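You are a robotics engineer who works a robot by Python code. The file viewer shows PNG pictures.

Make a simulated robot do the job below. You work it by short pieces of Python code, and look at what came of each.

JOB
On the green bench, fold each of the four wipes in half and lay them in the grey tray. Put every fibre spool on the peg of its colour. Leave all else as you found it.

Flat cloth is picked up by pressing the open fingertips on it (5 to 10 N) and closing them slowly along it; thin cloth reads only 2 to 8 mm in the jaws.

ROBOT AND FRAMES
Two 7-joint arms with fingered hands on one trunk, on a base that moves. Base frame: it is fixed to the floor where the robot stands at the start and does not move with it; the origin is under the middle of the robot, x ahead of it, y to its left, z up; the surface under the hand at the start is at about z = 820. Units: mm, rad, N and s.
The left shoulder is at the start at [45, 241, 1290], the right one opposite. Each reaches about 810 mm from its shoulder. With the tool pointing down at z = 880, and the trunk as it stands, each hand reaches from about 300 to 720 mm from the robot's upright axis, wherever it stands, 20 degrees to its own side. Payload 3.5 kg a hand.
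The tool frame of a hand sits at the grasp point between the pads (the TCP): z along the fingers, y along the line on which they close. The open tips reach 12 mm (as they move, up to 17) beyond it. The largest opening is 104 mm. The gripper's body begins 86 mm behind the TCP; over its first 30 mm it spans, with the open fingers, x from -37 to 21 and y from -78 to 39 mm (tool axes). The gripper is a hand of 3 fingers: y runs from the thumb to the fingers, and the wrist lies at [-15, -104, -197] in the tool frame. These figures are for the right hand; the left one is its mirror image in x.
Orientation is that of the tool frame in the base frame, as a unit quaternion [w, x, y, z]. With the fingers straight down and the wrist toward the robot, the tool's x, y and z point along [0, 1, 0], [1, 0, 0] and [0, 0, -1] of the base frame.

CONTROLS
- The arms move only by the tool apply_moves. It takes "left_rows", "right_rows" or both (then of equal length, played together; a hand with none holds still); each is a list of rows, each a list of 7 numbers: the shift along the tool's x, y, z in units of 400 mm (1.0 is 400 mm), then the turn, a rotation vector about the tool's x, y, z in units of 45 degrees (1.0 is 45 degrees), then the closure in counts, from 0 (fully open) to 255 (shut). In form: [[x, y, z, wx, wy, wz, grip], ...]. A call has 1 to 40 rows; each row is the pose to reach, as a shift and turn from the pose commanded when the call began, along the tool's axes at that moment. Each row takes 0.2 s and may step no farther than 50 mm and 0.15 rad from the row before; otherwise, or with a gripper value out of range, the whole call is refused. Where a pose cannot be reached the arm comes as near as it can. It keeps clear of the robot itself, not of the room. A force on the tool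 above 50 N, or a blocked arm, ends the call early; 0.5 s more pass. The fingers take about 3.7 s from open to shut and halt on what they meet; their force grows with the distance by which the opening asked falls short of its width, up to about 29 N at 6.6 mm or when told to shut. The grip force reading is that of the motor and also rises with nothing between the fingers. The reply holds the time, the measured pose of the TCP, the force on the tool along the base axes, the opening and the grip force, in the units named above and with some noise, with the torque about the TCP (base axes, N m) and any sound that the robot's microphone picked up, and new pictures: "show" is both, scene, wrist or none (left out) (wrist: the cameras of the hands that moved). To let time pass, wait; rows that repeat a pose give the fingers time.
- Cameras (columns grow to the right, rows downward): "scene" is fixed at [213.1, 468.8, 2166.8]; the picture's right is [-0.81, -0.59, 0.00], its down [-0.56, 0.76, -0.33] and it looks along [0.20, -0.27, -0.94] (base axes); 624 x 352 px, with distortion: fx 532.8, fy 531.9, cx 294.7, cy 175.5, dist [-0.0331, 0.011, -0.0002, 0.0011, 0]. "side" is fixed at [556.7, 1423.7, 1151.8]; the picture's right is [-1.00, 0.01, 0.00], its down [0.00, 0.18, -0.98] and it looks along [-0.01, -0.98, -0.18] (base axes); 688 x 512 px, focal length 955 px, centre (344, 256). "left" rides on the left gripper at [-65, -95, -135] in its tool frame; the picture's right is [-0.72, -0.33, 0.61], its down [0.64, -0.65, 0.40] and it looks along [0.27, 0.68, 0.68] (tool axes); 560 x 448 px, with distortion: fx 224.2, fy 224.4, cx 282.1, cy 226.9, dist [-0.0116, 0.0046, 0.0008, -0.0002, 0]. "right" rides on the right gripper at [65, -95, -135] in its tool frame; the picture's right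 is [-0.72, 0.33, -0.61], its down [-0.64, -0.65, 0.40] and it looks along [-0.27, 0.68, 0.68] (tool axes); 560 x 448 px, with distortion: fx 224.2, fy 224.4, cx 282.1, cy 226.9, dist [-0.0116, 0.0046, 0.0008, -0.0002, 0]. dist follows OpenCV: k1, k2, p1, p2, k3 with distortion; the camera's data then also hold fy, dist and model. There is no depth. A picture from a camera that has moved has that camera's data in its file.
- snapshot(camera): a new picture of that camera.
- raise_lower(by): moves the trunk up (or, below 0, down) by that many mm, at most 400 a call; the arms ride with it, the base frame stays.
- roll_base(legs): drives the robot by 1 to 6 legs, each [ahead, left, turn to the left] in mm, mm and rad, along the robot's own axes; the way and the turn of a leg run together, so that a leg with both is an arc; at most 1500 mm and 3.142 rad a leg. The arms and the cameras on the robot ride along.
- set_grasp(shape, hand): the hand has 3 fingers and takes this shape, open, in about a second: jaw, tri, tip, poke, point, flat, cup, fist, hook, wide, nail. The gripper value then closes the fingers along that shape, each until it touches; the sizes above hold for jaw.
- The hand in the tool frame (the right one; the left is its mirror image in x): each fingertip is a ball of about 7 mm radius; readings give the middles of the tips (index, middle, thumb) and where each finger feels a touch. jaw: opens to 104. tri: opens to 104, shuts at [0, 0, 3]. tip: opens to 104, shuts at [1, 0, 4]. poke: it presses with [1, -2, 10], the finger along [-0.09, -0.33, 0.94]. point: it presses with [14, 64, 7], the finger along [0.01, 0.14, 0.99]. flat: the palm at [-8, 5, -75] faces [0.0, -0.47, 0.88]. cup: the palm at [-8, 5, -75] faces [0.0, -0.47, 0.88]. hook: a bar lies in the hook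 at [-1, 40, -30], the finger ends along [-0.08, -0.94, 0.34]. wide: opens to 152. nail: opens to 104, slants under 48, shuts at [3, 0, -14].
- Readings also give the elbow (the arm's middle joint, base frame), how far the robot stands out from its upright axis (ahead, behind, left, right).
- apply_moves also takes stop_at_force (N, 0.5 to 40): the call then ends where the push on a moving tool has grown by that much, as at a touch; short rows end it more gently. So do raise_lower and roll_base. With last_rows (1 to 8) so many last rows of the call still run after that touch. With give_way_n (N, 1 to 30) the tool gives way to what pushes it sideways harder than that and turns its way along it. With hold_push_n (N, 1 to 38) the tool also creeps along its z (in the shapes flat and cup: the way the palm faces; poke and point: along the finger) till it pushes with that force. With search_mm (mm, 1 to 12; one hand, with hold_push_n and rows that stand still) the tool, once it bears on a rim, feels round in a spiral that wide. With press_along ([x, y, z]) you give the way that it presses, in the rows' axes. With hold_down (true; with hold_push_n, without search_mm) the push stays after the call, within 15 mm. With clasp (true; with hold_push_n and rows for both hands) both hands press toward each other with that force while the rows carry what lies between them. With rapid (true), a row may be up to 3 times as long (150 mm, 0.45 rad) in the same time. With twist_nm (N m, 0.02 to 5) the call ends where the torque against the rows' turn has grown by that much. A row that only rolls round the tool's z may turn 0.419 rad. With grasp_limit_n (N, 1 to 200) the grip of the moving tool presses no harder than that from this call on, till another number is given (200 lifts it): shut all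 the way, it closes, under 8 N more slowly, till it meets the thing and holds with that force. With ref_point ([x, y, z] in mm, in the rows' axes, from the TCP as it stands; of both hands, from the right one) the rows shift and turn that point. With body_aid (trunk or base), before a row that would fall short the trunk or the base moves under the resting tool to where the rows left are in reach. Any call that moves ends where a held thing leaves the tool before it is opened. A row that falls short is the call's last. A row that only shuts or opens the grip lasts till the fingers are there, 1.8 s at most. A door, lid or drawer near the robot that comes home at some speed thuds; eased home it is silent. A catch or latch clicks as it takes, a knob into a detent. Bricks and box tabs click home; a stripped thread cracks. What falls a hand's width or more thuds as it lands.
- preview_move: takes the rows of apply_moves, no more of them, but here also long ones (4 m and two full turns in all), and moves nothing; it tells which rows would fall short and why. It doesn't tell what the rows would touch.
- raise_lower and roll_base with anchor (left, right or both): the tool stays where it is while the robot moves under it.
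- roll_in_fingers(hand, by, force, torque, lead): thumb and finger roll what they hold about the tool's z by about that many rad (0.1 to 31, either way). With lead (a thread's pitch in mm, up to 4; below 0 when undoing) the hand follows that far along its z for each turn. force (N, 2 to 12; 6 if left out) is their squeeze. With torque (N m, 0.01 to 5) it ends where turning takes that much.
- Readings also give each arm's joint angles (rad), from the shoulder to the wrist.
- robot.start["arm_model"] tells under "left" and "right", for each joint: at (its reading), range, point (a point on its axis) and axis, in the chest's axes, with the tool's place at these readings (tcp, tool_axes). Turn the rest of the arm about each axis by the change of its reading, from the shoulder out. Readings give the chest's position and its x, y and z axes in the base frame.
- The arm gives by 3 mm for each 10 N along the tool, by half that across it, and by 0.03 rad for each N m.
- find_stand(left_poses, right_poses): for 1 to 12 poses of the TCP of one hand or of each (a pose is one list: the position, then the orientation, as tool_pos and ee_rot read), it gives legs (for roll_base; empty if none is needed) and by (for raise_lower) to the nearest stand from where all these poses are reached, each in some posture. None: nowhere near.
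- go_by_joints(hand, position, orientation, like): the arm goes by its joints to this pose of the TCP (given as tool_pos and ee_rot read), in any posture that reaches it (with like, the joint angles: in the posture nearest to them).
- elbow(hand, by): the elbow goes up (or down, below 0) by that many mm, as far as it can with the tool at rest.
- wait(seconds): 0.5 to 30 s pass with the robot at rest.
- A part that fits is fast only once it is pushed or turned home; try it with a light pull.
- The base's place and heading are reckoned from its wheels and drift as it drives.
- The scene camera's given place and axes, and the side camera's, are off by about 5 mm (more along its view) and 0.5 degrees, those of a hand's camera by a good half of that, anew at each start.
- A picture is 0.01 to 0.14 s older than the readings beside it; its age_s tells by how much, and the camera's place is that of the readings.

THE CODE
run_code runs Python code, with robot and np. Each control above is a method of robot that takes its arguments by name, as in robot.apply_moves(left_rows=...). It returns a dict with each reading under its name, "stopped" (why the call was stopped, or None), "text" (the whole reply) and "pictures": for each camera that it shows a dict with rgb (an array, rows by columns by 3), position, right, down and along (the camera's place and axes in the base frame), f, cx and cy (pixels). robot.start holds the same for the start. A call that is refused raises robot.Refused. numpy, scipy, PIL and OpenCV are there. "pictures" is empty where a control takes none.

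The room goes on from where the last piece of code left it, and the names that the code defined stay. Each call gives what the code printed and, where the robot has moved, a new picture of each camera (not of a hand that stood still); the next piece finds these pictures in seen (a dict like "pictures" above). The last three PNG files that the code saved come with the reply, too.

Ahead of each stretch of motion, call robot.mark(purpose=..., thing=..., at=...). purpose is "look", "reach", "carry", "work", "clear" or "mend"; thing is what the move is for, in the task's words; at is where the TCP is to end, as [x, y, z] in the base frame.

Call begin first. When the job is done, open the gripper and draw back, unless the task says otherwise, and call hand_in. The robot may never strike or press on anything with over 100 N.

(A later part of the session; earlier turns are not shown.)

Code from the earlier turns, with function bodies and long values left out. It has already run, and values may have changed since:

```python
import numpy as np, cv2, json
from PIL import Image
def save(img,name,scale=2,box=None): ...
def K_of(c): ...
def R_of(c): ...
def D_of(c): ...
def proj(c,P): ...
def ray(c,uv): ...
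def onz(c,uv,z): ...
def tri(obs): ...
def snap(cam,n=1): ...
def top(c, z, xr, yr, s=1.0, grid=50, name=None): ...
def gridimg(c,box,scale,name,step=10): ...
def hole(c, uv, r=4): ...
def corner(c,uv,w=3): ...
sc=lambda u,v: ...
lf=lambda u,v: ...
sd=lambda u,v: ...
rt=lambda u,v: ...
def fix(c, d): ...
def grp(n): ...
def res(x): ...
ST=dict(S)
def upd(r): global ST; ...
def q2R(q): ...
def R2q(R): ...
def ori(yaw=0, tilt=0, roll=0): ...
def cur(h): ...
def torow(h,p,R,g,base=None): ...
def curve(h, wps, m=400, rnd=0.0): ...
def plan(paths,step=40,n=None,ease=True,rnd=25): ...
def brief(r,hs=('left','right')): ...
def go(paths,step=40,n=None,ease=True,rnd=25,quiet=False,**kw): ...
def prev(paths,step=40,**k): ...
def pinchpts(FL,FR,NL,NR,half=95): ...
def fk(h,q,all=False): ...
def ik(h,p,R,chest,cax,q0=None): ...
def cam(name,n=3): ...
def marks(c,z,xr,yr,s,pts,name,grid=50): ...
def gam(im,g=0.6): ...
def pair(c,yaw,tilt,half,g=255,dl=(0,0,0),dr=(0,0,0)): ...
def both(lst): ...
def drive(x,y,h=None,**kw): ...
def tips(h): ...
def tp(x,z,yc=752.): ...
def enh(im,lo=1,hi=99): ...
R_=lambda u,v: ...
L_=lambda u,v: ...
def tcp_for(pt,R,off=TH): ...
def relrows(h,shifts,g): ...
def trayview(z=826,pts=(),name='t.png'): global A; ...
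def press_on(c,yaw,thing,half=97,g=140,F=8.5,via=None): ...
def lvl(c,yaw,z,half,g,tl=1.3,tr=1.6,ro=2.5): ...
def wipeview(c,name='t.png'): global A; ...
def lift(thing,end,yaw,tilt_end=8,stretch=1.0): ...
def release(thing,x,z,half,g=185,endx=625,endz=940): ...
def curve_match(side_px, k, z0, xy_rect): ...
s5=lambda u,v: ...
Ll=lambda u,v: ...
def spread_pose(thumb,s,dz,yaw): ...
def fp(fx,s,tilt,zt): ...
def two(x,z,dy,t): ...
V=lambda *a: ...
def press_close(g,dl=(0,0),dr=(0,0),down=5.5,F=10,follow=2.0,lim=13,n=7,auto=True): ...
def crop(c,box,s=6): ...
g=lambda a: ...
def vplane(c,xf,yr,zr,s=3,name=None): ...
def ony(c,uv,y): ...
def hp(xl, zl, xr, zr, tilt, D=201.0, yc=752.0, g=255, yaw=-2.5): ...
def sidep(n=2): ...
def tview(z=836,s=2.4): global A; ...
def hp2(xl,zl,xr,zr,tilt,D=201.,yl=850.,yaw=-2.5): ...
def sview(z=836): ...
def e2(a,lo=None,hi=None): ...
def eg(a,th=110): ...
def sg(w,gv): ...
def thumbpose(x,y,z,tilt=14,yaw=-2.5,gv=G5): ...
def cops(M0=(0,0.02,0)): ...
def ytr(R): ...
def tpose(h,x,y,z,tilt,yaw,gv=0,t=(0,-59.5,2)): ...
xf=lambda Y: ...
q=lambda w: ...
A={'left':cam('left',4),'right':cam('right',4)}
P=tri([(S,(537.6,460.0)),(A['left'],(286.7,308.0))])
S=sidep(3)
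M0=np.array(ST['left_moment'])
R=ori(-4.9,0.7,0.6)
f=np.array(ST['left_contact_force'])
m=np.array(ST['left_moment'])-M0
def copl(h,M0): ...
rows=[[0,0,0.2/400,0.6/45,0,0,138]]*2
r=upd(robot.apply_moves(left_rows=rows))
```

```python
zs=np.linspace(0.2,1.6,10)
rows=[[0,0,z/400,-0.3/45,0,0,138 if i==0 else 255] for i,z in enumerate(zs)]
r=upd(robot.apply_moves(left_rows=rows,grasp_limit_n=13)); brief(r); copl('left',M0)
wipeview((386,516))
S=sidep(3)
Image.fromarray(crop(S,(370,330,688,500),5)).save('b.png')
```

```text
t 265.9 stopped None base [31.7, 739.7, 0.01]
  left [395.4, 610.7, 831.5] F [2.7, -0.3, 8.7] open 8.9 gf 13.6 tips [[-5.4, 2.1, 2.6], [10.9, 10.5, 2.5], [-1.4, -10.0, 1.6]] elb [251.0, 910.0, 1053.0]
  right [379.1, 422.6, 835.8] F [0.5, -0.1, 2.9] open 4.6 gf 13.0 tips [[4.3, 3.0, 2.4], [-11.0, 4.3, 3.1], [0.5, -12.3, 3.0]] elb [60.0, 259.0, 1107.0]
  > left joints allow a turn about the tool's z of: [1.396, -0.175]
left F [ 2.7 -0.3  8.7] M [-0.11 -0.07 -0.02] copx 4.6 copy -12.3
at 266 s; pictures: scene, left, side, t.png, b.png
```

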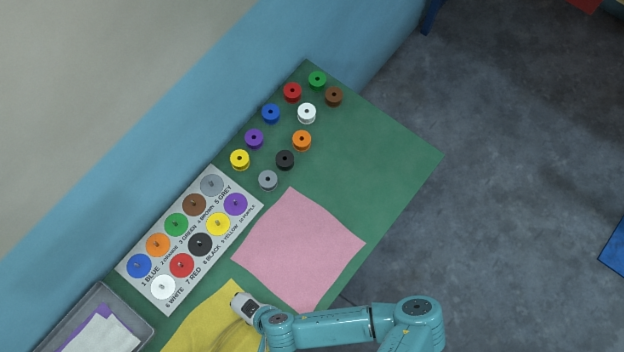

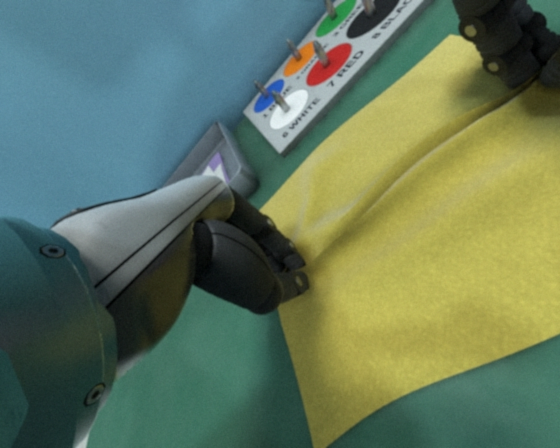

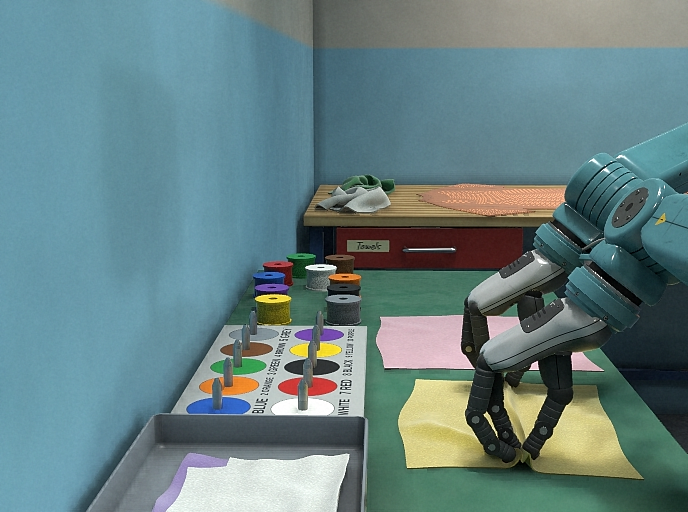

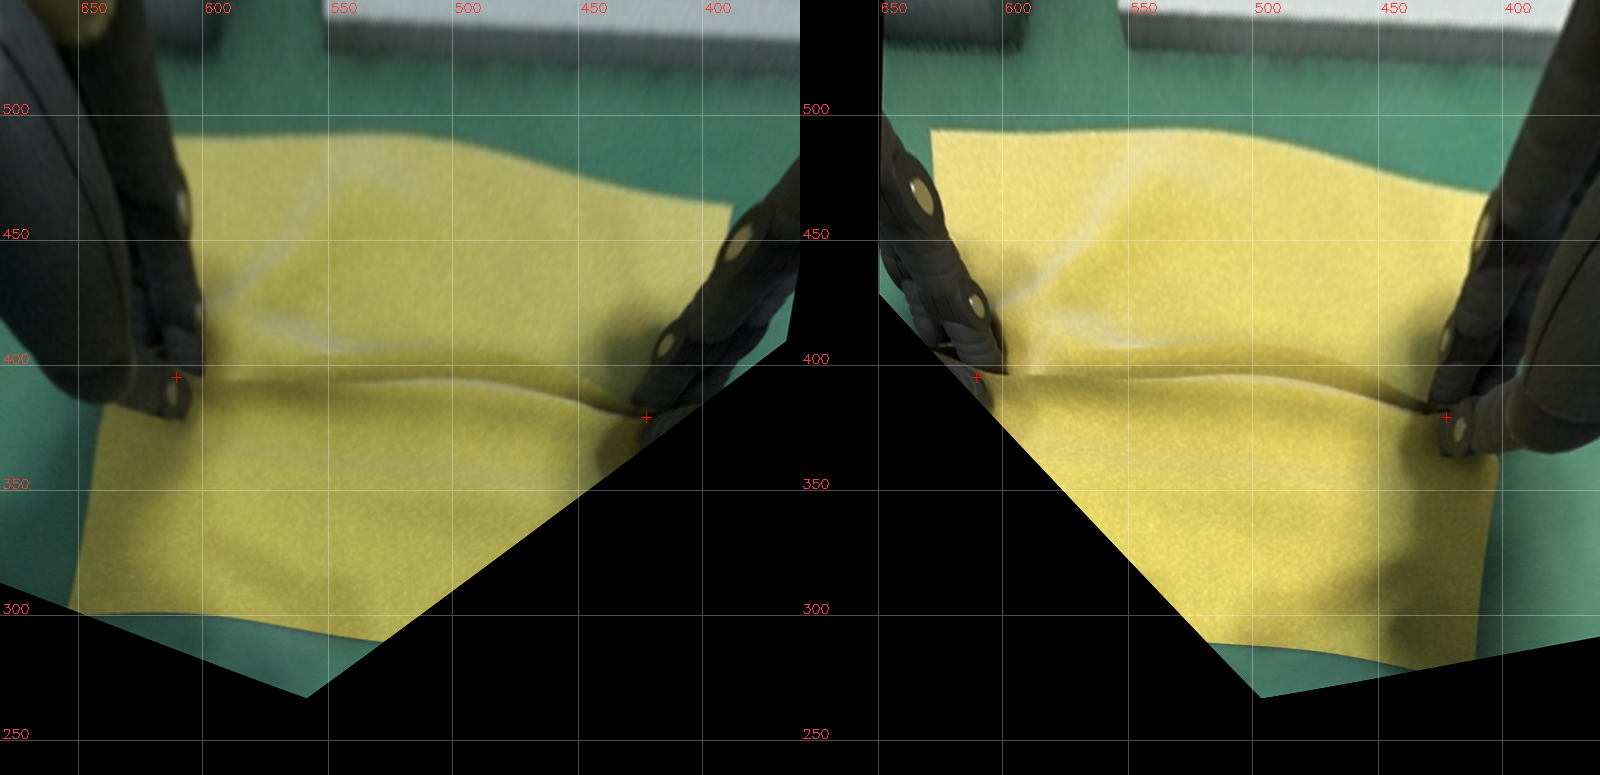

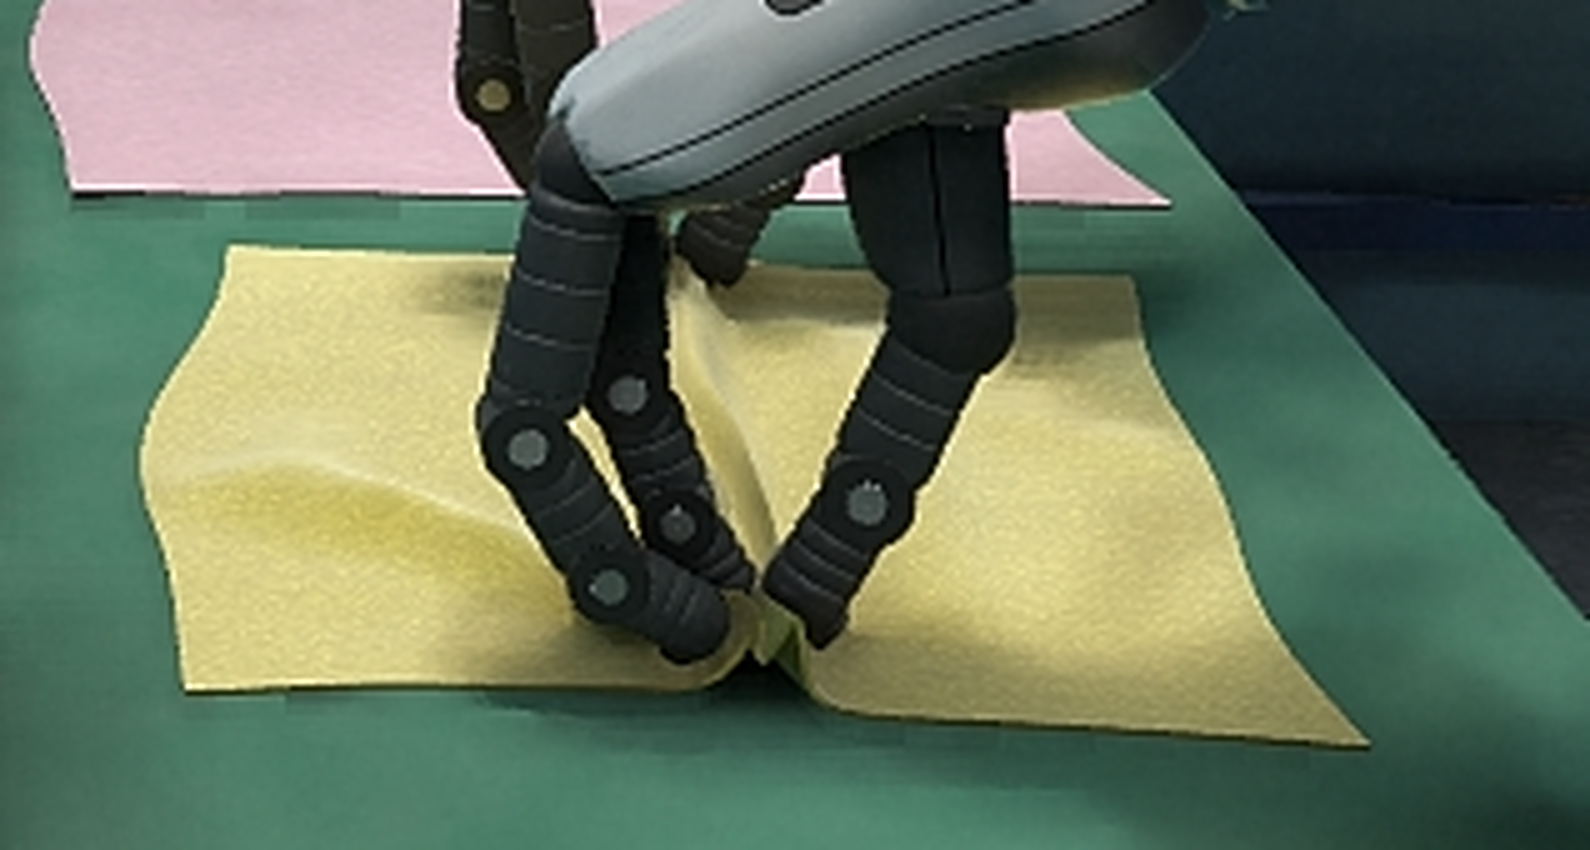

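```python
robot.mark(purpose='work',thing='yellow wipe',at=[387.0,517.0,856.0])
zl=(2,3.5,5,7,11,17,23,27); zr=(0.3,0.6,1,2,5,11,17,21)
r=upd(robot.apply_moves(left_rows=relrows('left',[(0,0,z) for z in zl],255),right_rows=relrows('right',[(0,0,z) for z in zr],255),grasp_limit_n=16)); brief(r)
wipeview((386,516))
S=sidep(3)
Image.fromarray(crop(S,(370,330,688,500),5)).save('b.png')
Image.fromarray(np.hstack([A['left']['rgb'],A['right']['rgb']])).resize((1680,672),Image.LANCZOS).save('a.png')
```

```text
t 268.0 stopped None base [31.7, 739.7, 0.01]
  left [393.4, 611.5, 853.4] F [0.1, -2.8, -0.6] open 0.0 gf 15.5 tips [[-10.8, 1.8, 4.2], [10.4, 6.3, 2.8], [-0.9, -8.3, 1.8]] elb [255.0, 911.0, 1056.0]
  right [379.4, 422.8, 855.4] F [0.1, 2.7, 0.0] open 0.0 gf 16.0 tips [[4.6, -0.5, 2.6], [-12.3, 1.0, 3.5], [-3.5, -12.8, 2.9]] elb [63.0, 252.0, 1116.0]
  > left joints allow a turn about the tool's z of: [2.443, -0.175]
  > right joints allow a turn about the tool's z of: [1.396, -0.698]
at 269 s; pictures: scene, right, left, side, t.png, b.png, a.png
```

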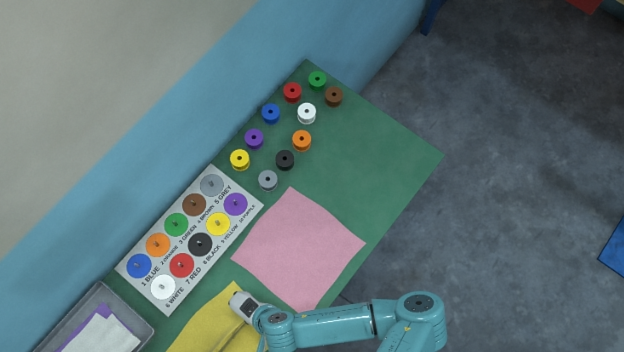

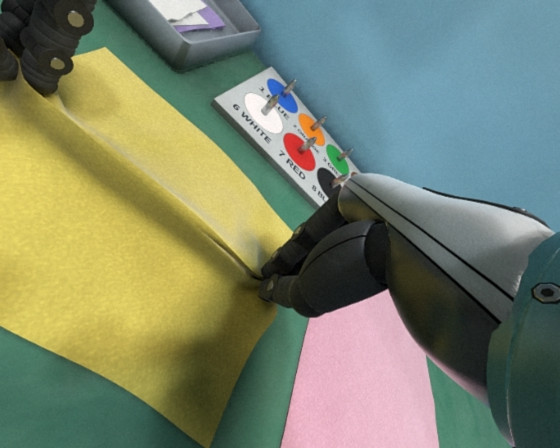

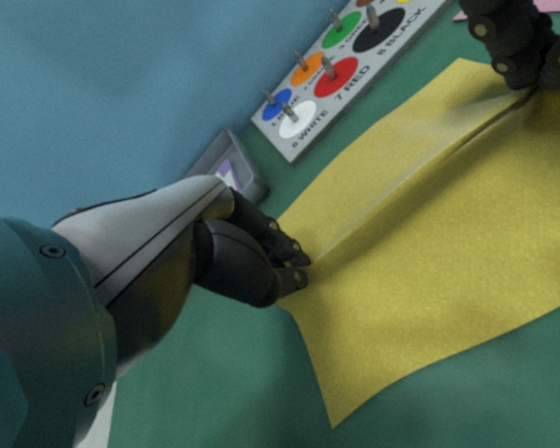

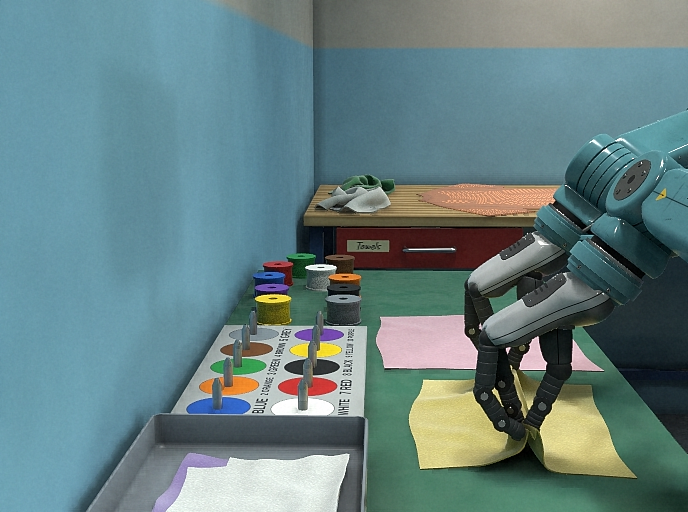

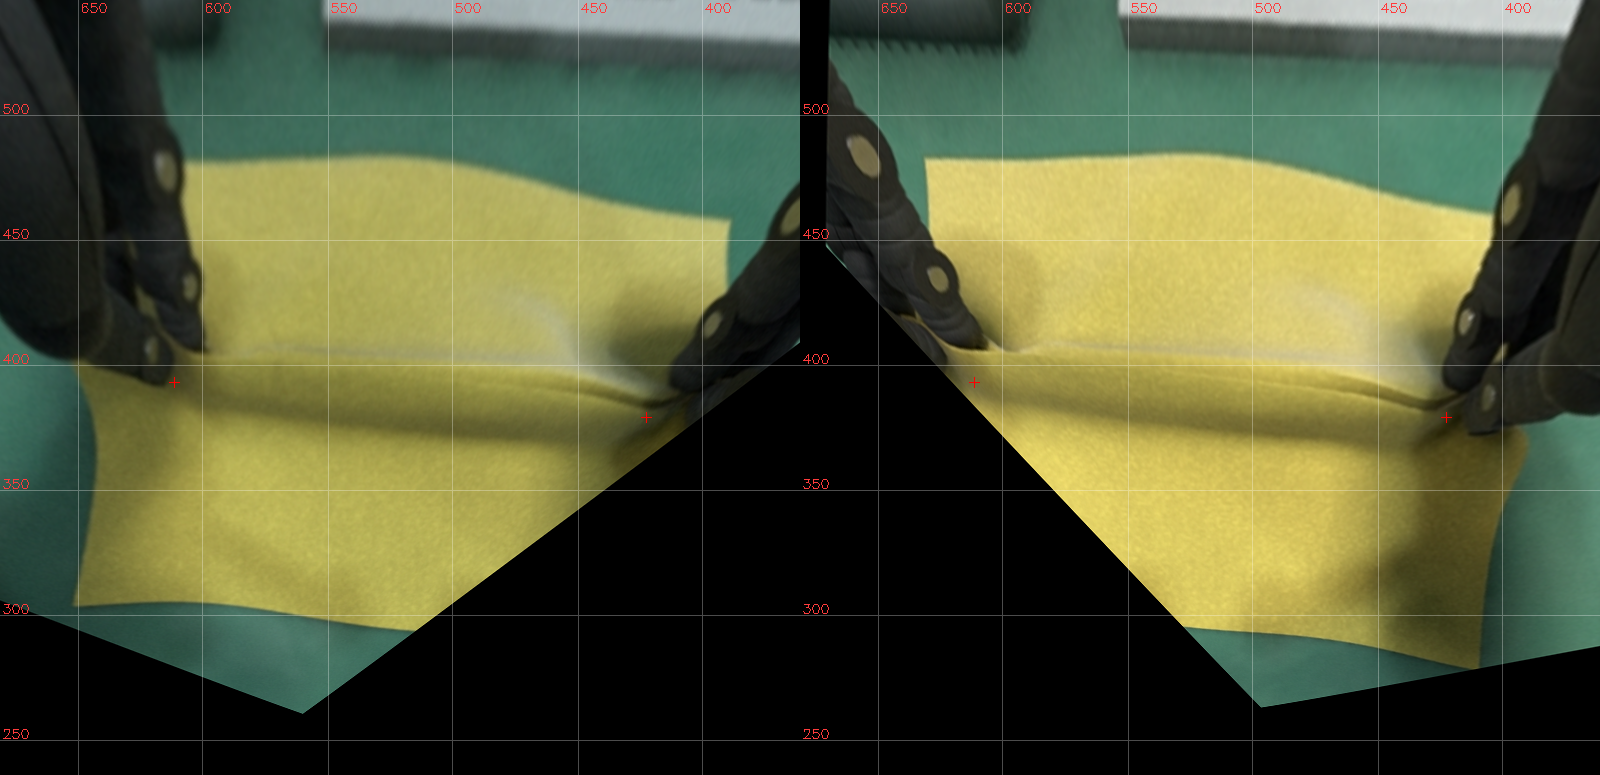

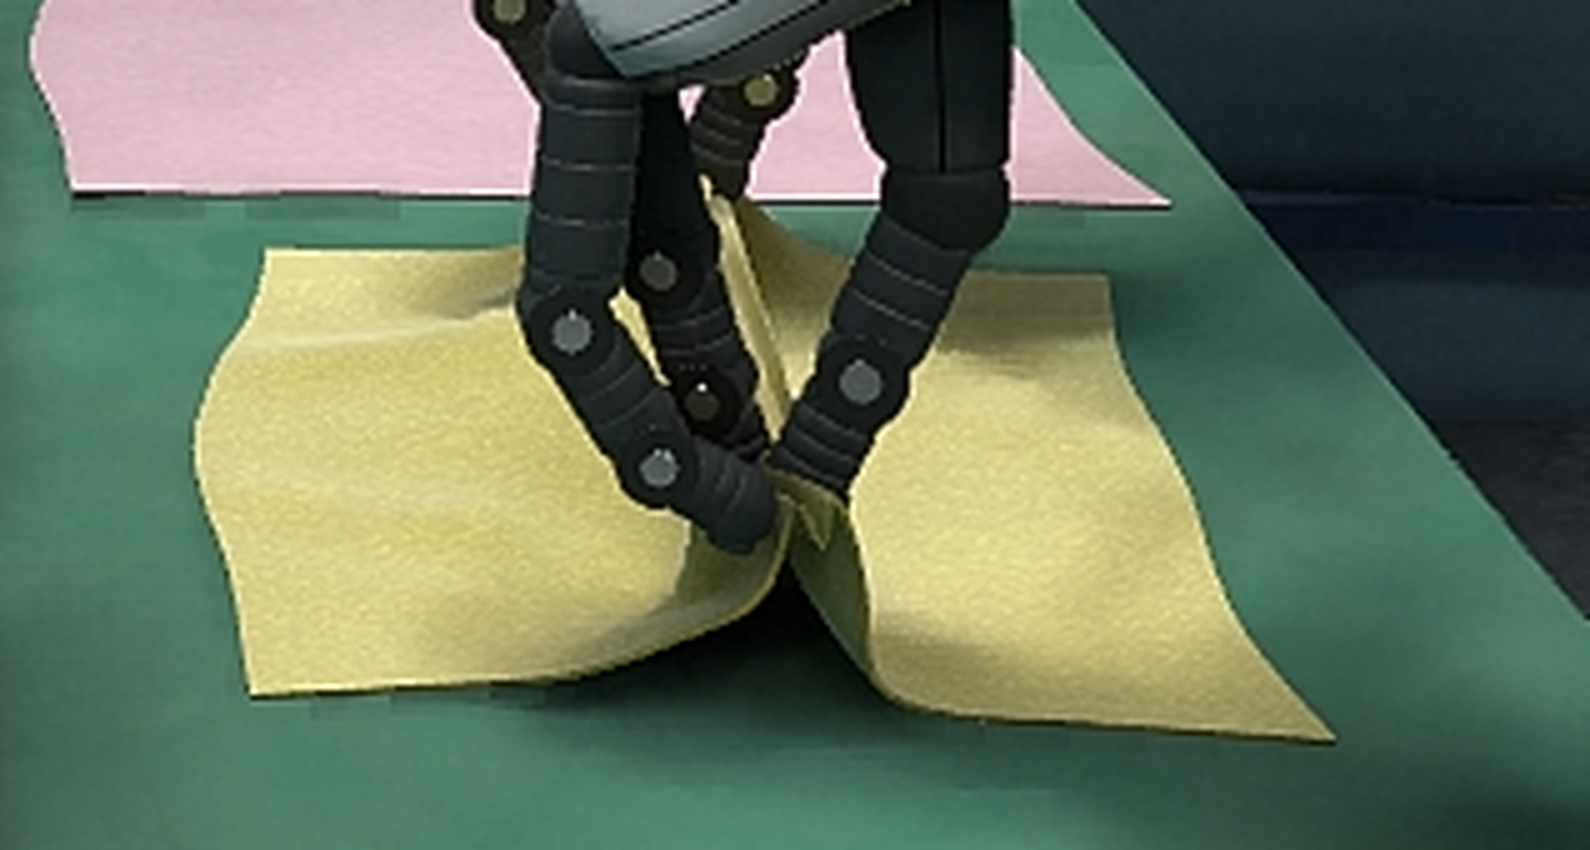

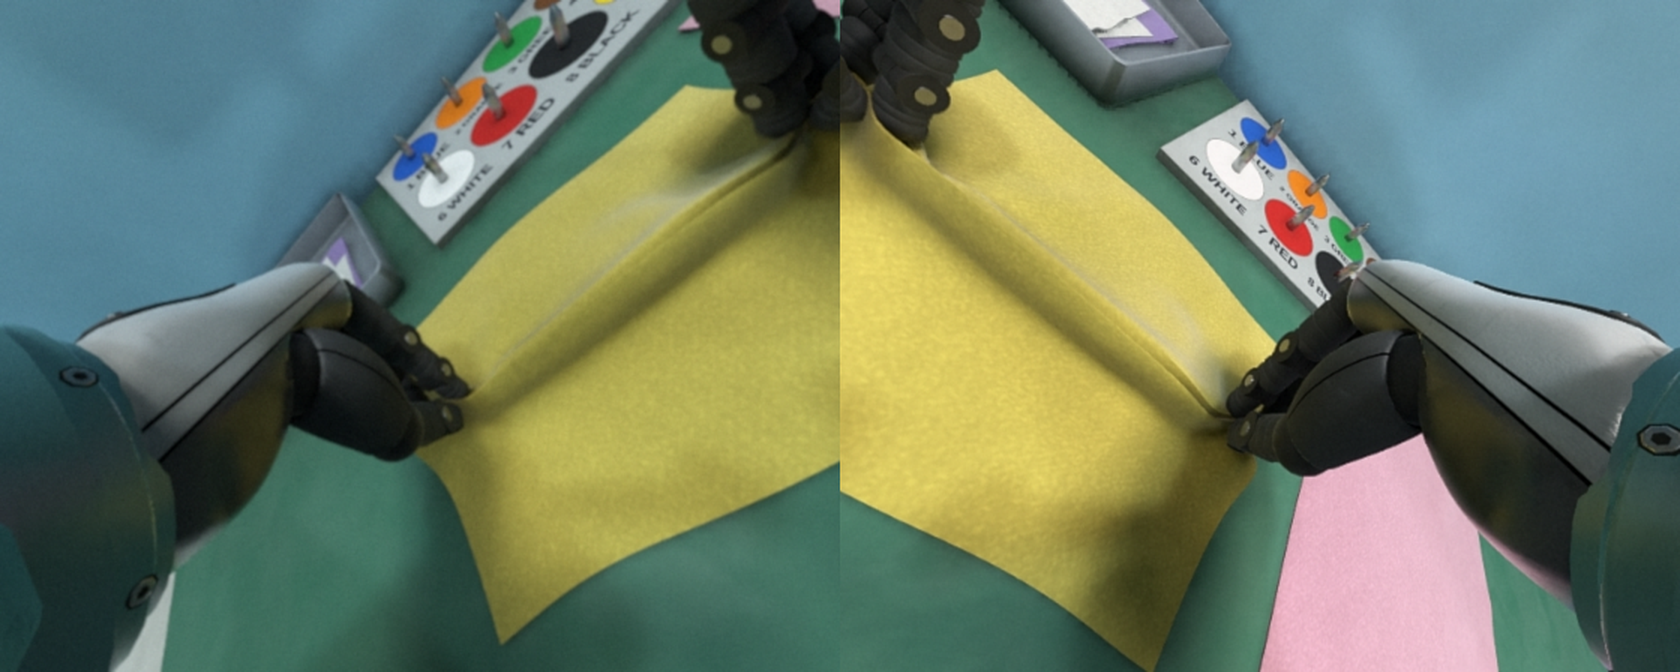

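```python
pL,_=cur('left'); pR,_=cur('right'); c=(pL+pR)/2; d=pL-pR; half=np.linalg.norm(d[:2])/2; y0=np.degrees(np.arctan2(-d[0],d[1])); print(c,half,y0)
HY=half-1.0
def pr(c,yaw,tilt,half,ro=(0.6,-2.3),g=255):
    u=np.array([-np.sin(np.radians(yaw)),np.cos(np.radians(yaw)),0]); c=np.array(c,float)
    return (c+half*u,ori(yaw,tilt,ro[0]),g),(c-half*u,ori(yaw,tilt,ro[1]),g)
end=tp(465,985)
robot.mark(purpose='carry',thing='yellow wipe',at=list(map(float,end)))
W=both([pr([c[0],c[1],875],y0,1,HY),pr([c[0],c[1],965],y0,3,HY),pr([410,590,990],-3.5,7,HY),pr(end,-2.5,12,HY)])
rr=prev(W,step=26,rnd=25)
```

```text
[386.4  517.15 854.4 ] 94.60931508049299 -4.243105347293368
19 rows: right hand would fall short: row 8, 9, 10 (row 8: joint 4 at its end (1 is at the shoulder); short by 12.0 mm and 0.017 rad; another posture of the arm reaches the last pose; with body_aid the robot looks for a place from which the rows are in reach)
left fingertips at the last pose, as now bent (base frame): [[471.0, 843.0, 982.0], [475.0, 864.0, 983.0], [463.0, 853.0, 982.0]]
right fingertips at the last pose, as now bent (base frame): [[462.0, 669.0, 981.0], [462.0, 654.0, 981.0], [450.0, 664.0, 979.0]]
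at 269 s; pictures: scene, side
```

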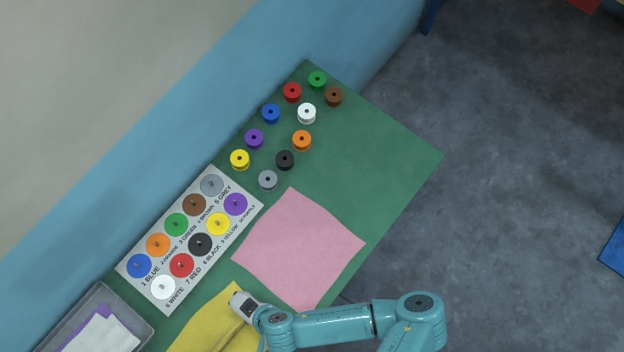

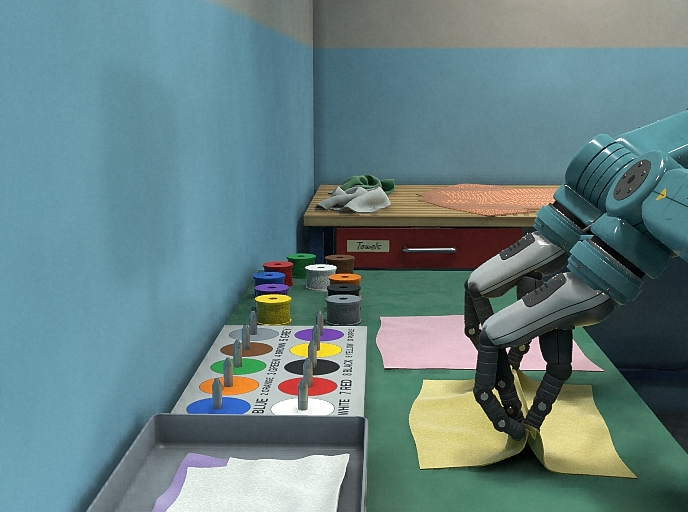

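```python
W=both([pr([c[0],c[1],875],y0,1,HY),pr([c[0]+12,c[1],925],y0,1,HY),pr([428,c[1]+10,968],y0,2,HY),pr([450,600,985],-3.5,5,HY),pr(end,-2.5,12,HY)])
rr=prev(W,step=26,rnd=25)
if 'short' not in rr['text']:
    r=go(W,step=26,rnd=25)
    A={k:cam(k,2) for k in ('left','right')}
    S=sidep(3)
    Image.fromarray(crop(S,(250,200,688,512),3)).save('b.png')
    Image.fromarray(np.hstack([A['left']['rgb'],A['right']['rgb']])).resize((1680,672),Image.LANCZOS).save('a.png')
```

```text
19 rows: every row is in reach
left fingertips at the last pose, as now bent (base frame): [[471.0, 843.0, 982.0], [475.0, 864.0, 983.0], [463.0, 853.0, 982.0]]
right fingertips at the last pose, as now bent (base frame): [[462.0, 669.0, 981.0], [462.0, 654.0, 981.0], [450.0, 664.0, 979.0]]
t 273.0 stopped None base [31.7, 739.7, 0.01]
  left [468.6, 852.9, 985.8] F [-0.2, 0.7, -0.1] open 0.0 gf 2.9 tips [[-7.0, 3.3, 4.2], [11.0, 2.7, 4.2], [0.7, -6.6, 1.2]] elb [295.0, 1149.0, 1168.0]
  right [460.6, 665.6, 984.4] F [-0.2, 0.0, 0.0] open 0.0 gf 15.4 tips [[6.3, -3.7, 1.5], [-10.4, 1.2, 4.2], [-1.1, -10.2, 3.0]] elb [224.0, 432.0, 1033.0]
  > left joints allow a turn about the tool's z of: [1.222, -1.396]
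  > right joints allow a turn about the tool's z of: [0.698, -4.712]
at 274 s; pictures: scene, right, left, side, b.png, a.png
```

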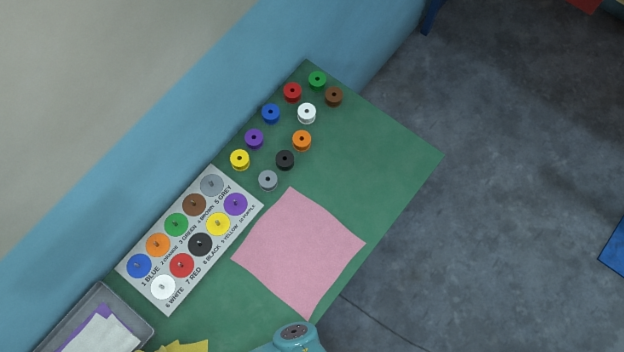

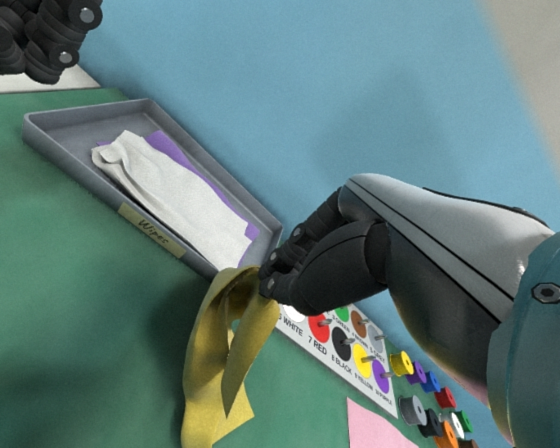

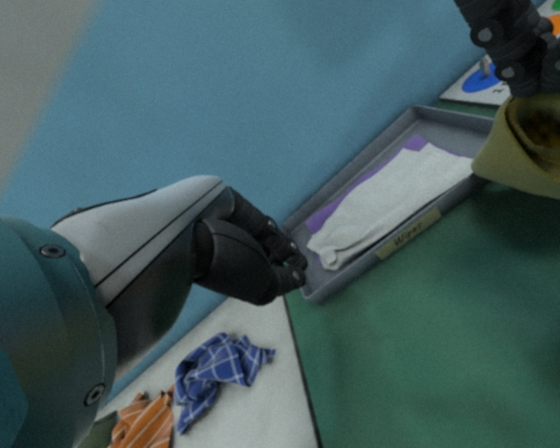

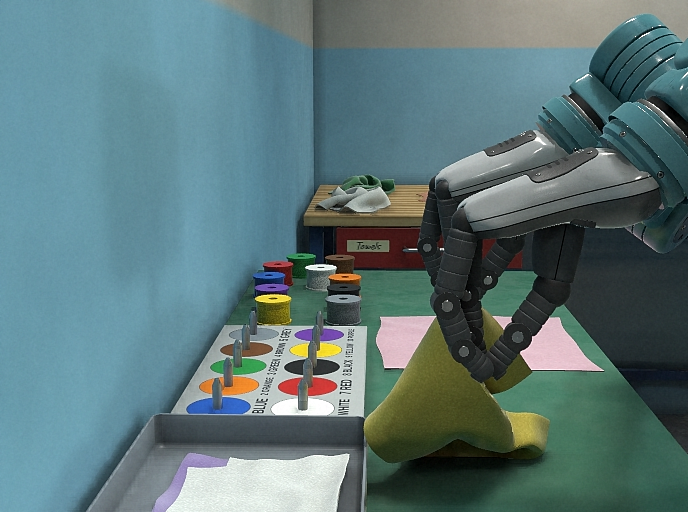

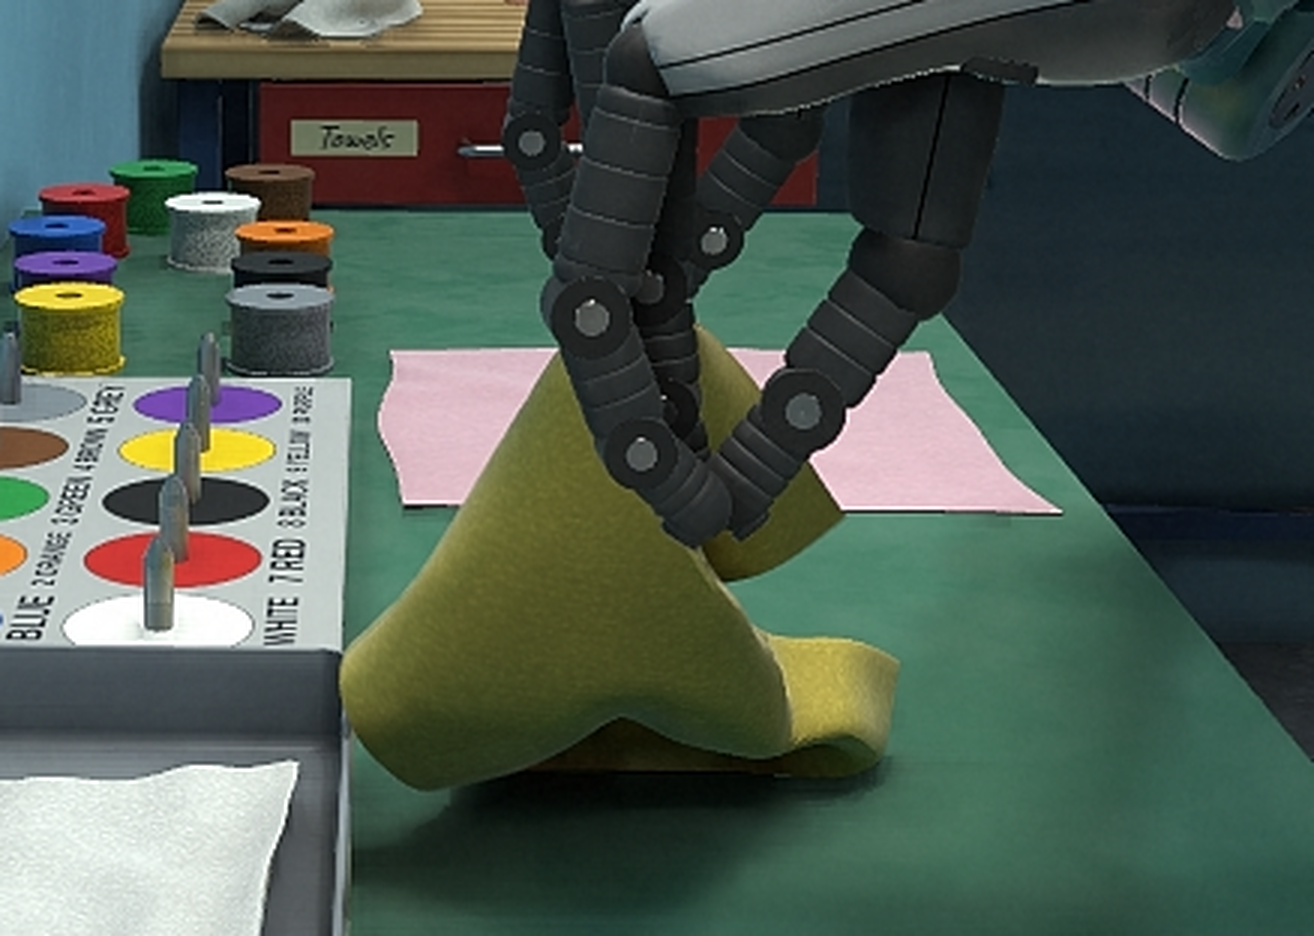

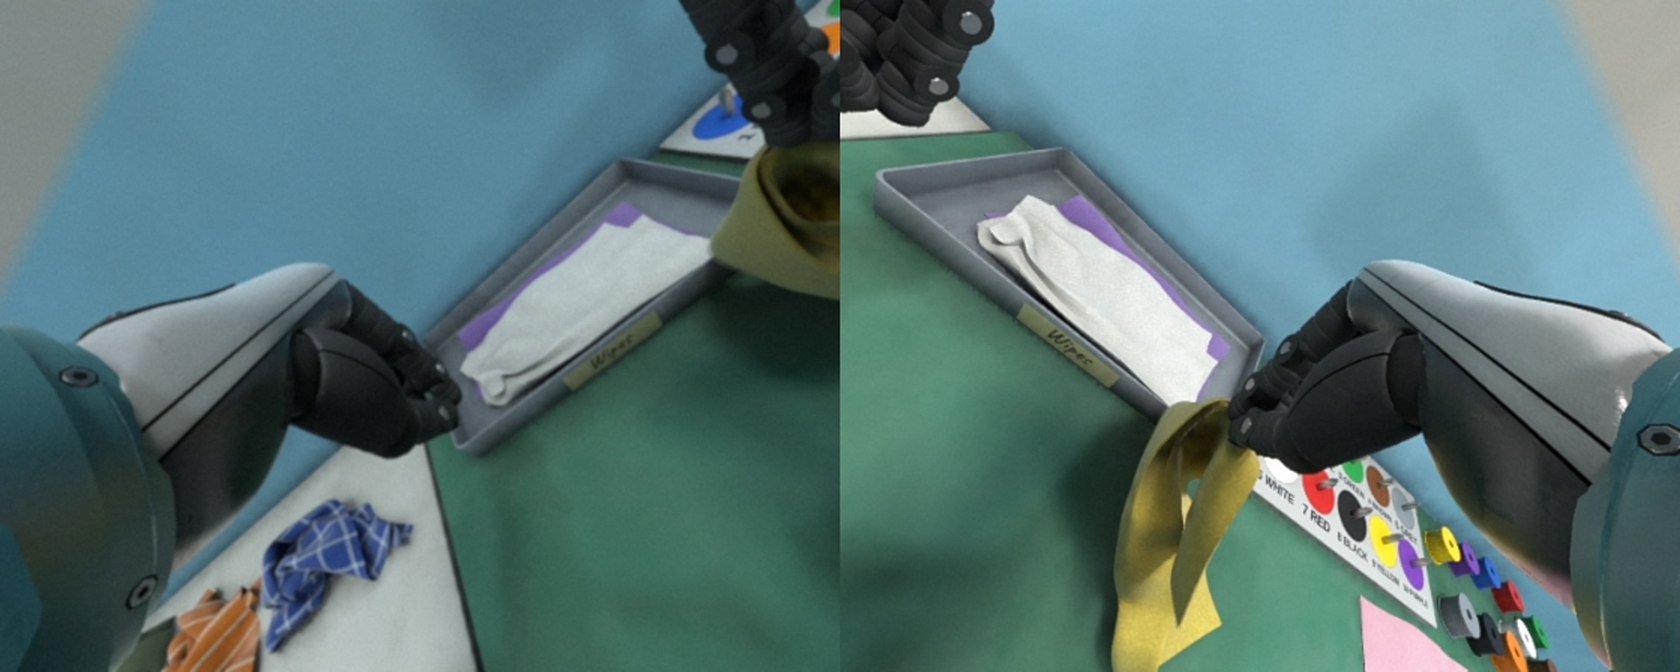

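```python
W={'right':[([450,672,1040],ori(-2.5,8,-2.3),255),([432,685,1105],ori(-2.5,5,-2.3),255)],
   'left':[([420,875,940],ori(-20,5,0),200),([335,870,880],ori(-40,2,0),138)]}
rr=prev(W,step=26,rnd=20)
W2={'right':[([432,685,1105],ori(-2.5,5,-2.3),255),([425,660,1050],ori(-2.5,2,-2.3),255),([420,560,940],ori(-2.5,0,-2.3),255),([400,420,850],ori(-2.5,0,-2.3),255)]}
rr=prev(W2,step=26,rnd=20)
```

```text
12 rows: right hand would fall short: row 9, 10, 11, 12 (row 9: the arm would meet the robot's body; short by 14.0 mm and 0.017 rad; another posture of the arm reaches the last pose; with body_aid the robot looks for a place from which the rows are in reach)
left fingertips at the last pose, as now bent (base frame): [[334.0, 862.0, 876.0], [345.0, 876.0, 875.0], [331.0, 873.0, 877.0]]
right fingertips at the last pose, as now bent (base frame): [[429.0, 691.0, 1102.0], [433.0, 674.0, 1102.0], [423.0, 684.0, 1101.0]]
26 rows: every row is in reach
right fingertips at the last pose, as now bent (base frame): [[396.0, 426.0, 848.0], [400.0, 409.0, 846.0], [390.0, 419.0, 847.0]]
at 274 s; pictures: scene, side
```

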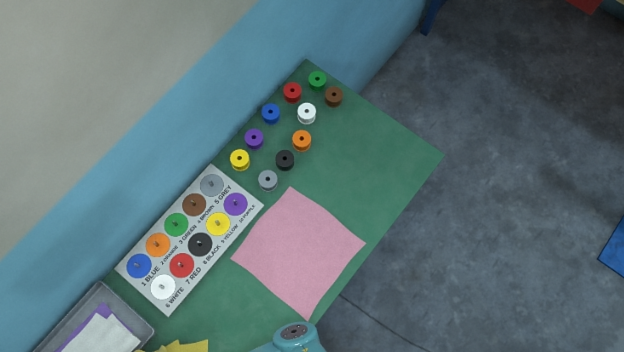

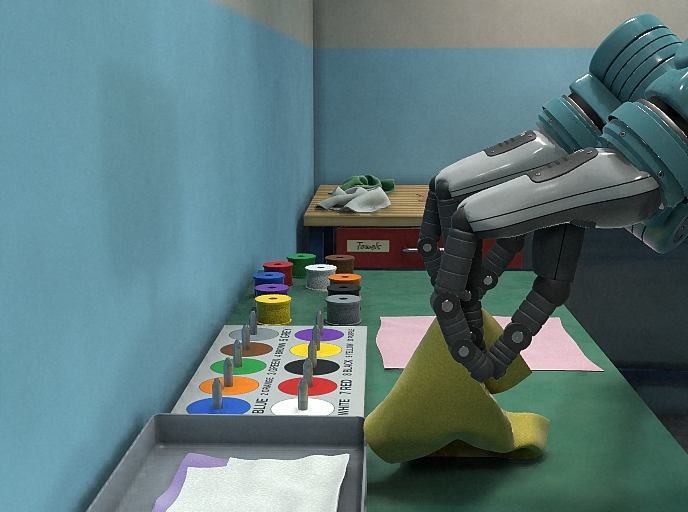

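```python
W={'right':[([452,665,1040],ori(-2.5,6,-2.3),255),([440,665,1105],ori(-2.5,3,-2.3),255)],
   'left':[([420,875,940],ori(-20,5,0),200),([335,880,880],ori(-40,2,0),138)]}
rr=prev(W,step=24,rnd=20)
if 'short' not in rr['text']:
    robot.mark(purpose='mend',thing='yellow wipe',at=[440.,665.,1105.])
    r=go(W,step=24,rnd=20)
    A={k:cam(k,2) for k in ('left','right')}
    S=sidep(3)
    Image.fromarray(g(crop(S,(300,100,688,512),2))).save('b.png')
    Image.fromarray(g(np.hstack([A['left']['rgb'],A['right']['rgb']]))).resize((1680,672),Image.LANCZOS).save('a.png')
```

```text
13 rows: every row is in reach
left fingertips at the last pose, as now bent (base frame): [[334.0, 872.0, 875.0], [345.0, 886.0, 875.0], [331.0, 883.0, 877.0]]
right fingertips at the last pose, as now bent (base frame): [[437.0, 671.0, 1103.0], [441.0, 654.0, 1102.0], [430.0, 664.0, 1102.0]]
t 278.4 stopped None base [31.7, 739.7, 0.01]
  right [440.7, 664.8, 1105.6] F [-0.1, 0.5, -0.4] open 0.0 gf 16.1 tips [[6.3, -3.7, 1.5], [-10.4, 1.2, 4.2], [-1.1, -10.2, 3.0]] elb [358.0, 386.0, 1321.0]
  left [335.5, 879.9, 879.3] F [0.4, 0.0, 0.1] open 45.7 gf 0.0 tips [[-5.8, 30.2, 4.3], [11.1, 31.2, 3.8], [1.0, -30.9, 3.4]] elb [216.0, 1222.1, 1172.0]
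  > left joints allow a turn about the tool's z of: [0.873, -1.222]
  > right joints allow a turn about the tool's z of: [1.396, -4.363]
at 279 s; pictures: scene, right, left, side, b.png, a.png
```

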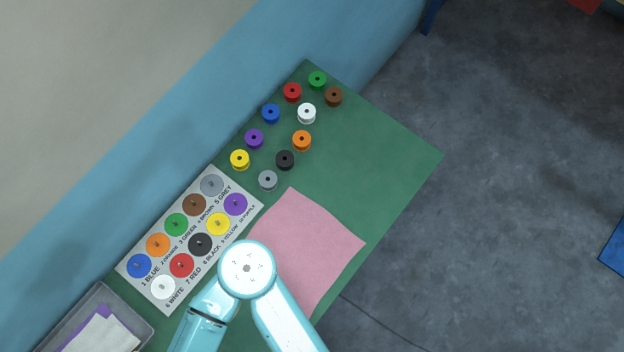

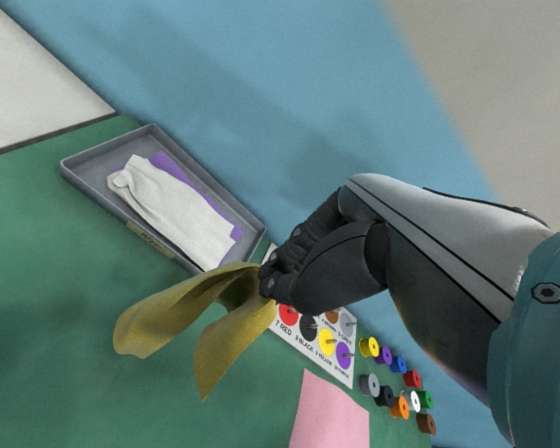

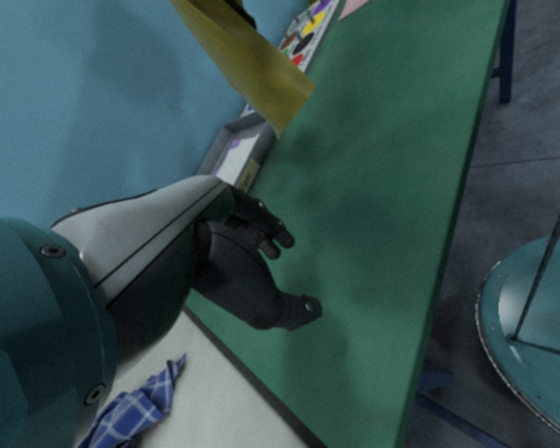

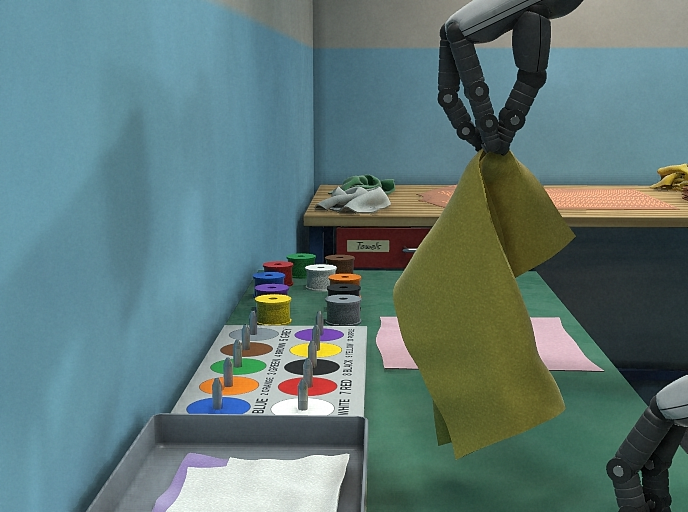

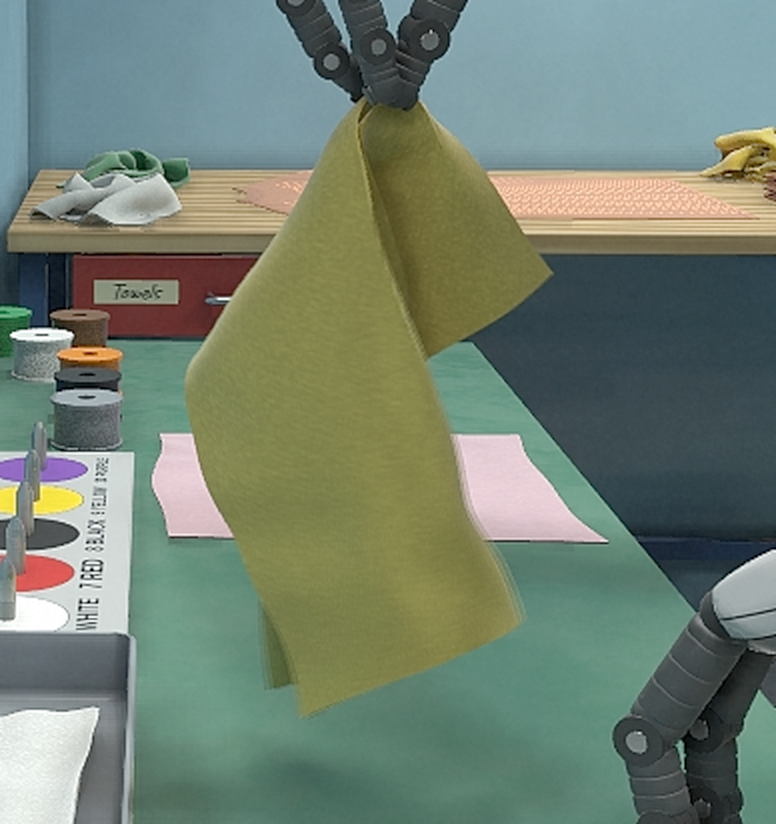

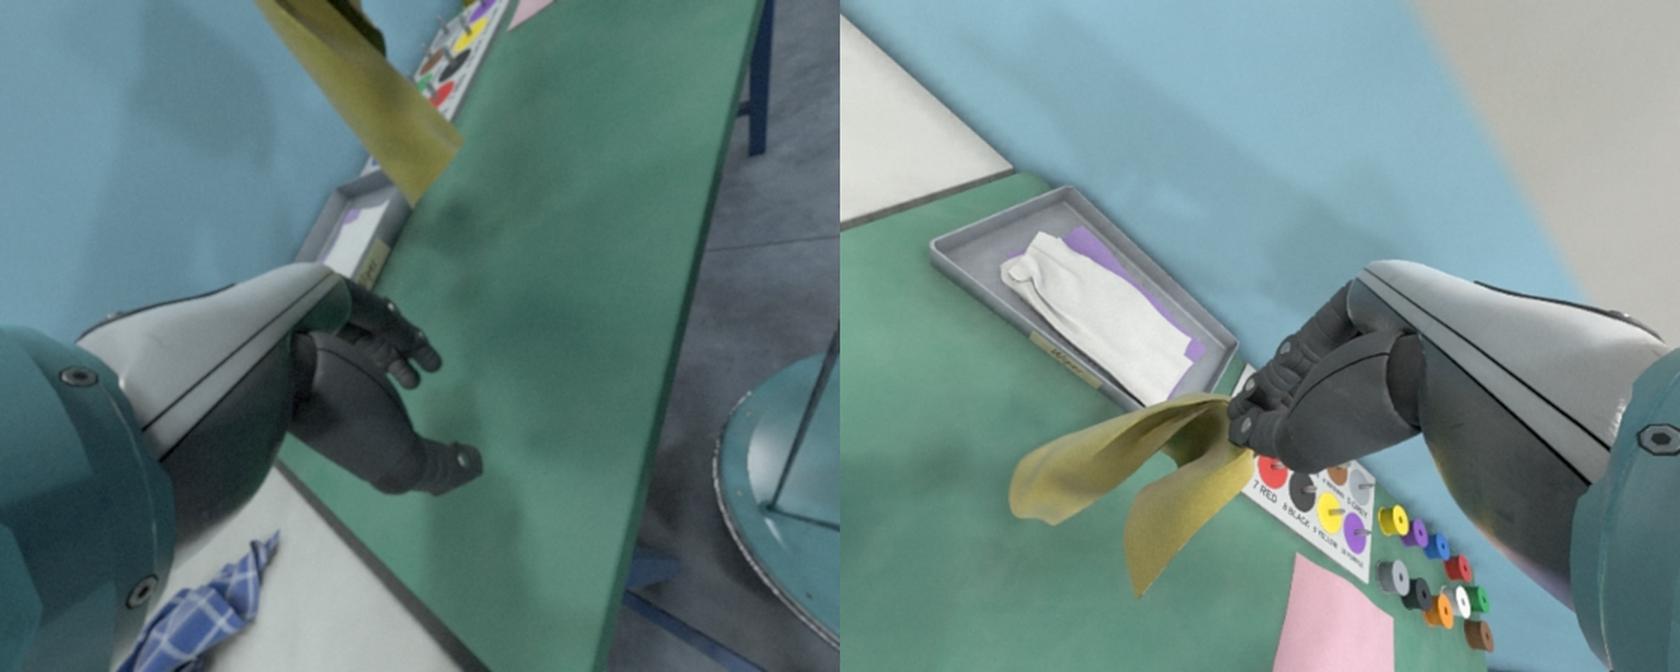

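```python
A={k:cam(k,1) for k in ('left','right')}
S=sidep(1); S2=sidep(1)
print(np.abs(S['rgb'].astype(int)-S2['rgb'].astype(int))[380:470,420:580].mean())
Image.fromarray(g(crop(S2,(400,320,600,480),6))).save('b.png')
Image.fromarray(g(np.hstack([crop(A['left'],(160,0,340,160),5),crop(A['right'],(100,250,280,410),5)]))).save('a.png')
print(ST['left_joint angles'],ST['right_joint angles'])
print({k:[j['range'] for j in v['joints']] if 'joints' in v else list(v) for k,v in robot.start['arm_model'].items()})
```

```text
3.571574074074074
[0.988, 1.005, -1.813, 2.318, 0.117, -0.857, 1.094] [1.761, 0.49, -1.655, 2.276, 0.972, -1.7, 1.805]
{'left': ['at', 'range', 'point', 'axis', 'slides', 'tcp', 'tool_axes'], 'right': ['at', 'range', 'point', 'axis', 'slides', 'tcp', 'tool_axes']}
at 281 s; pictures: b.png, a.png
```

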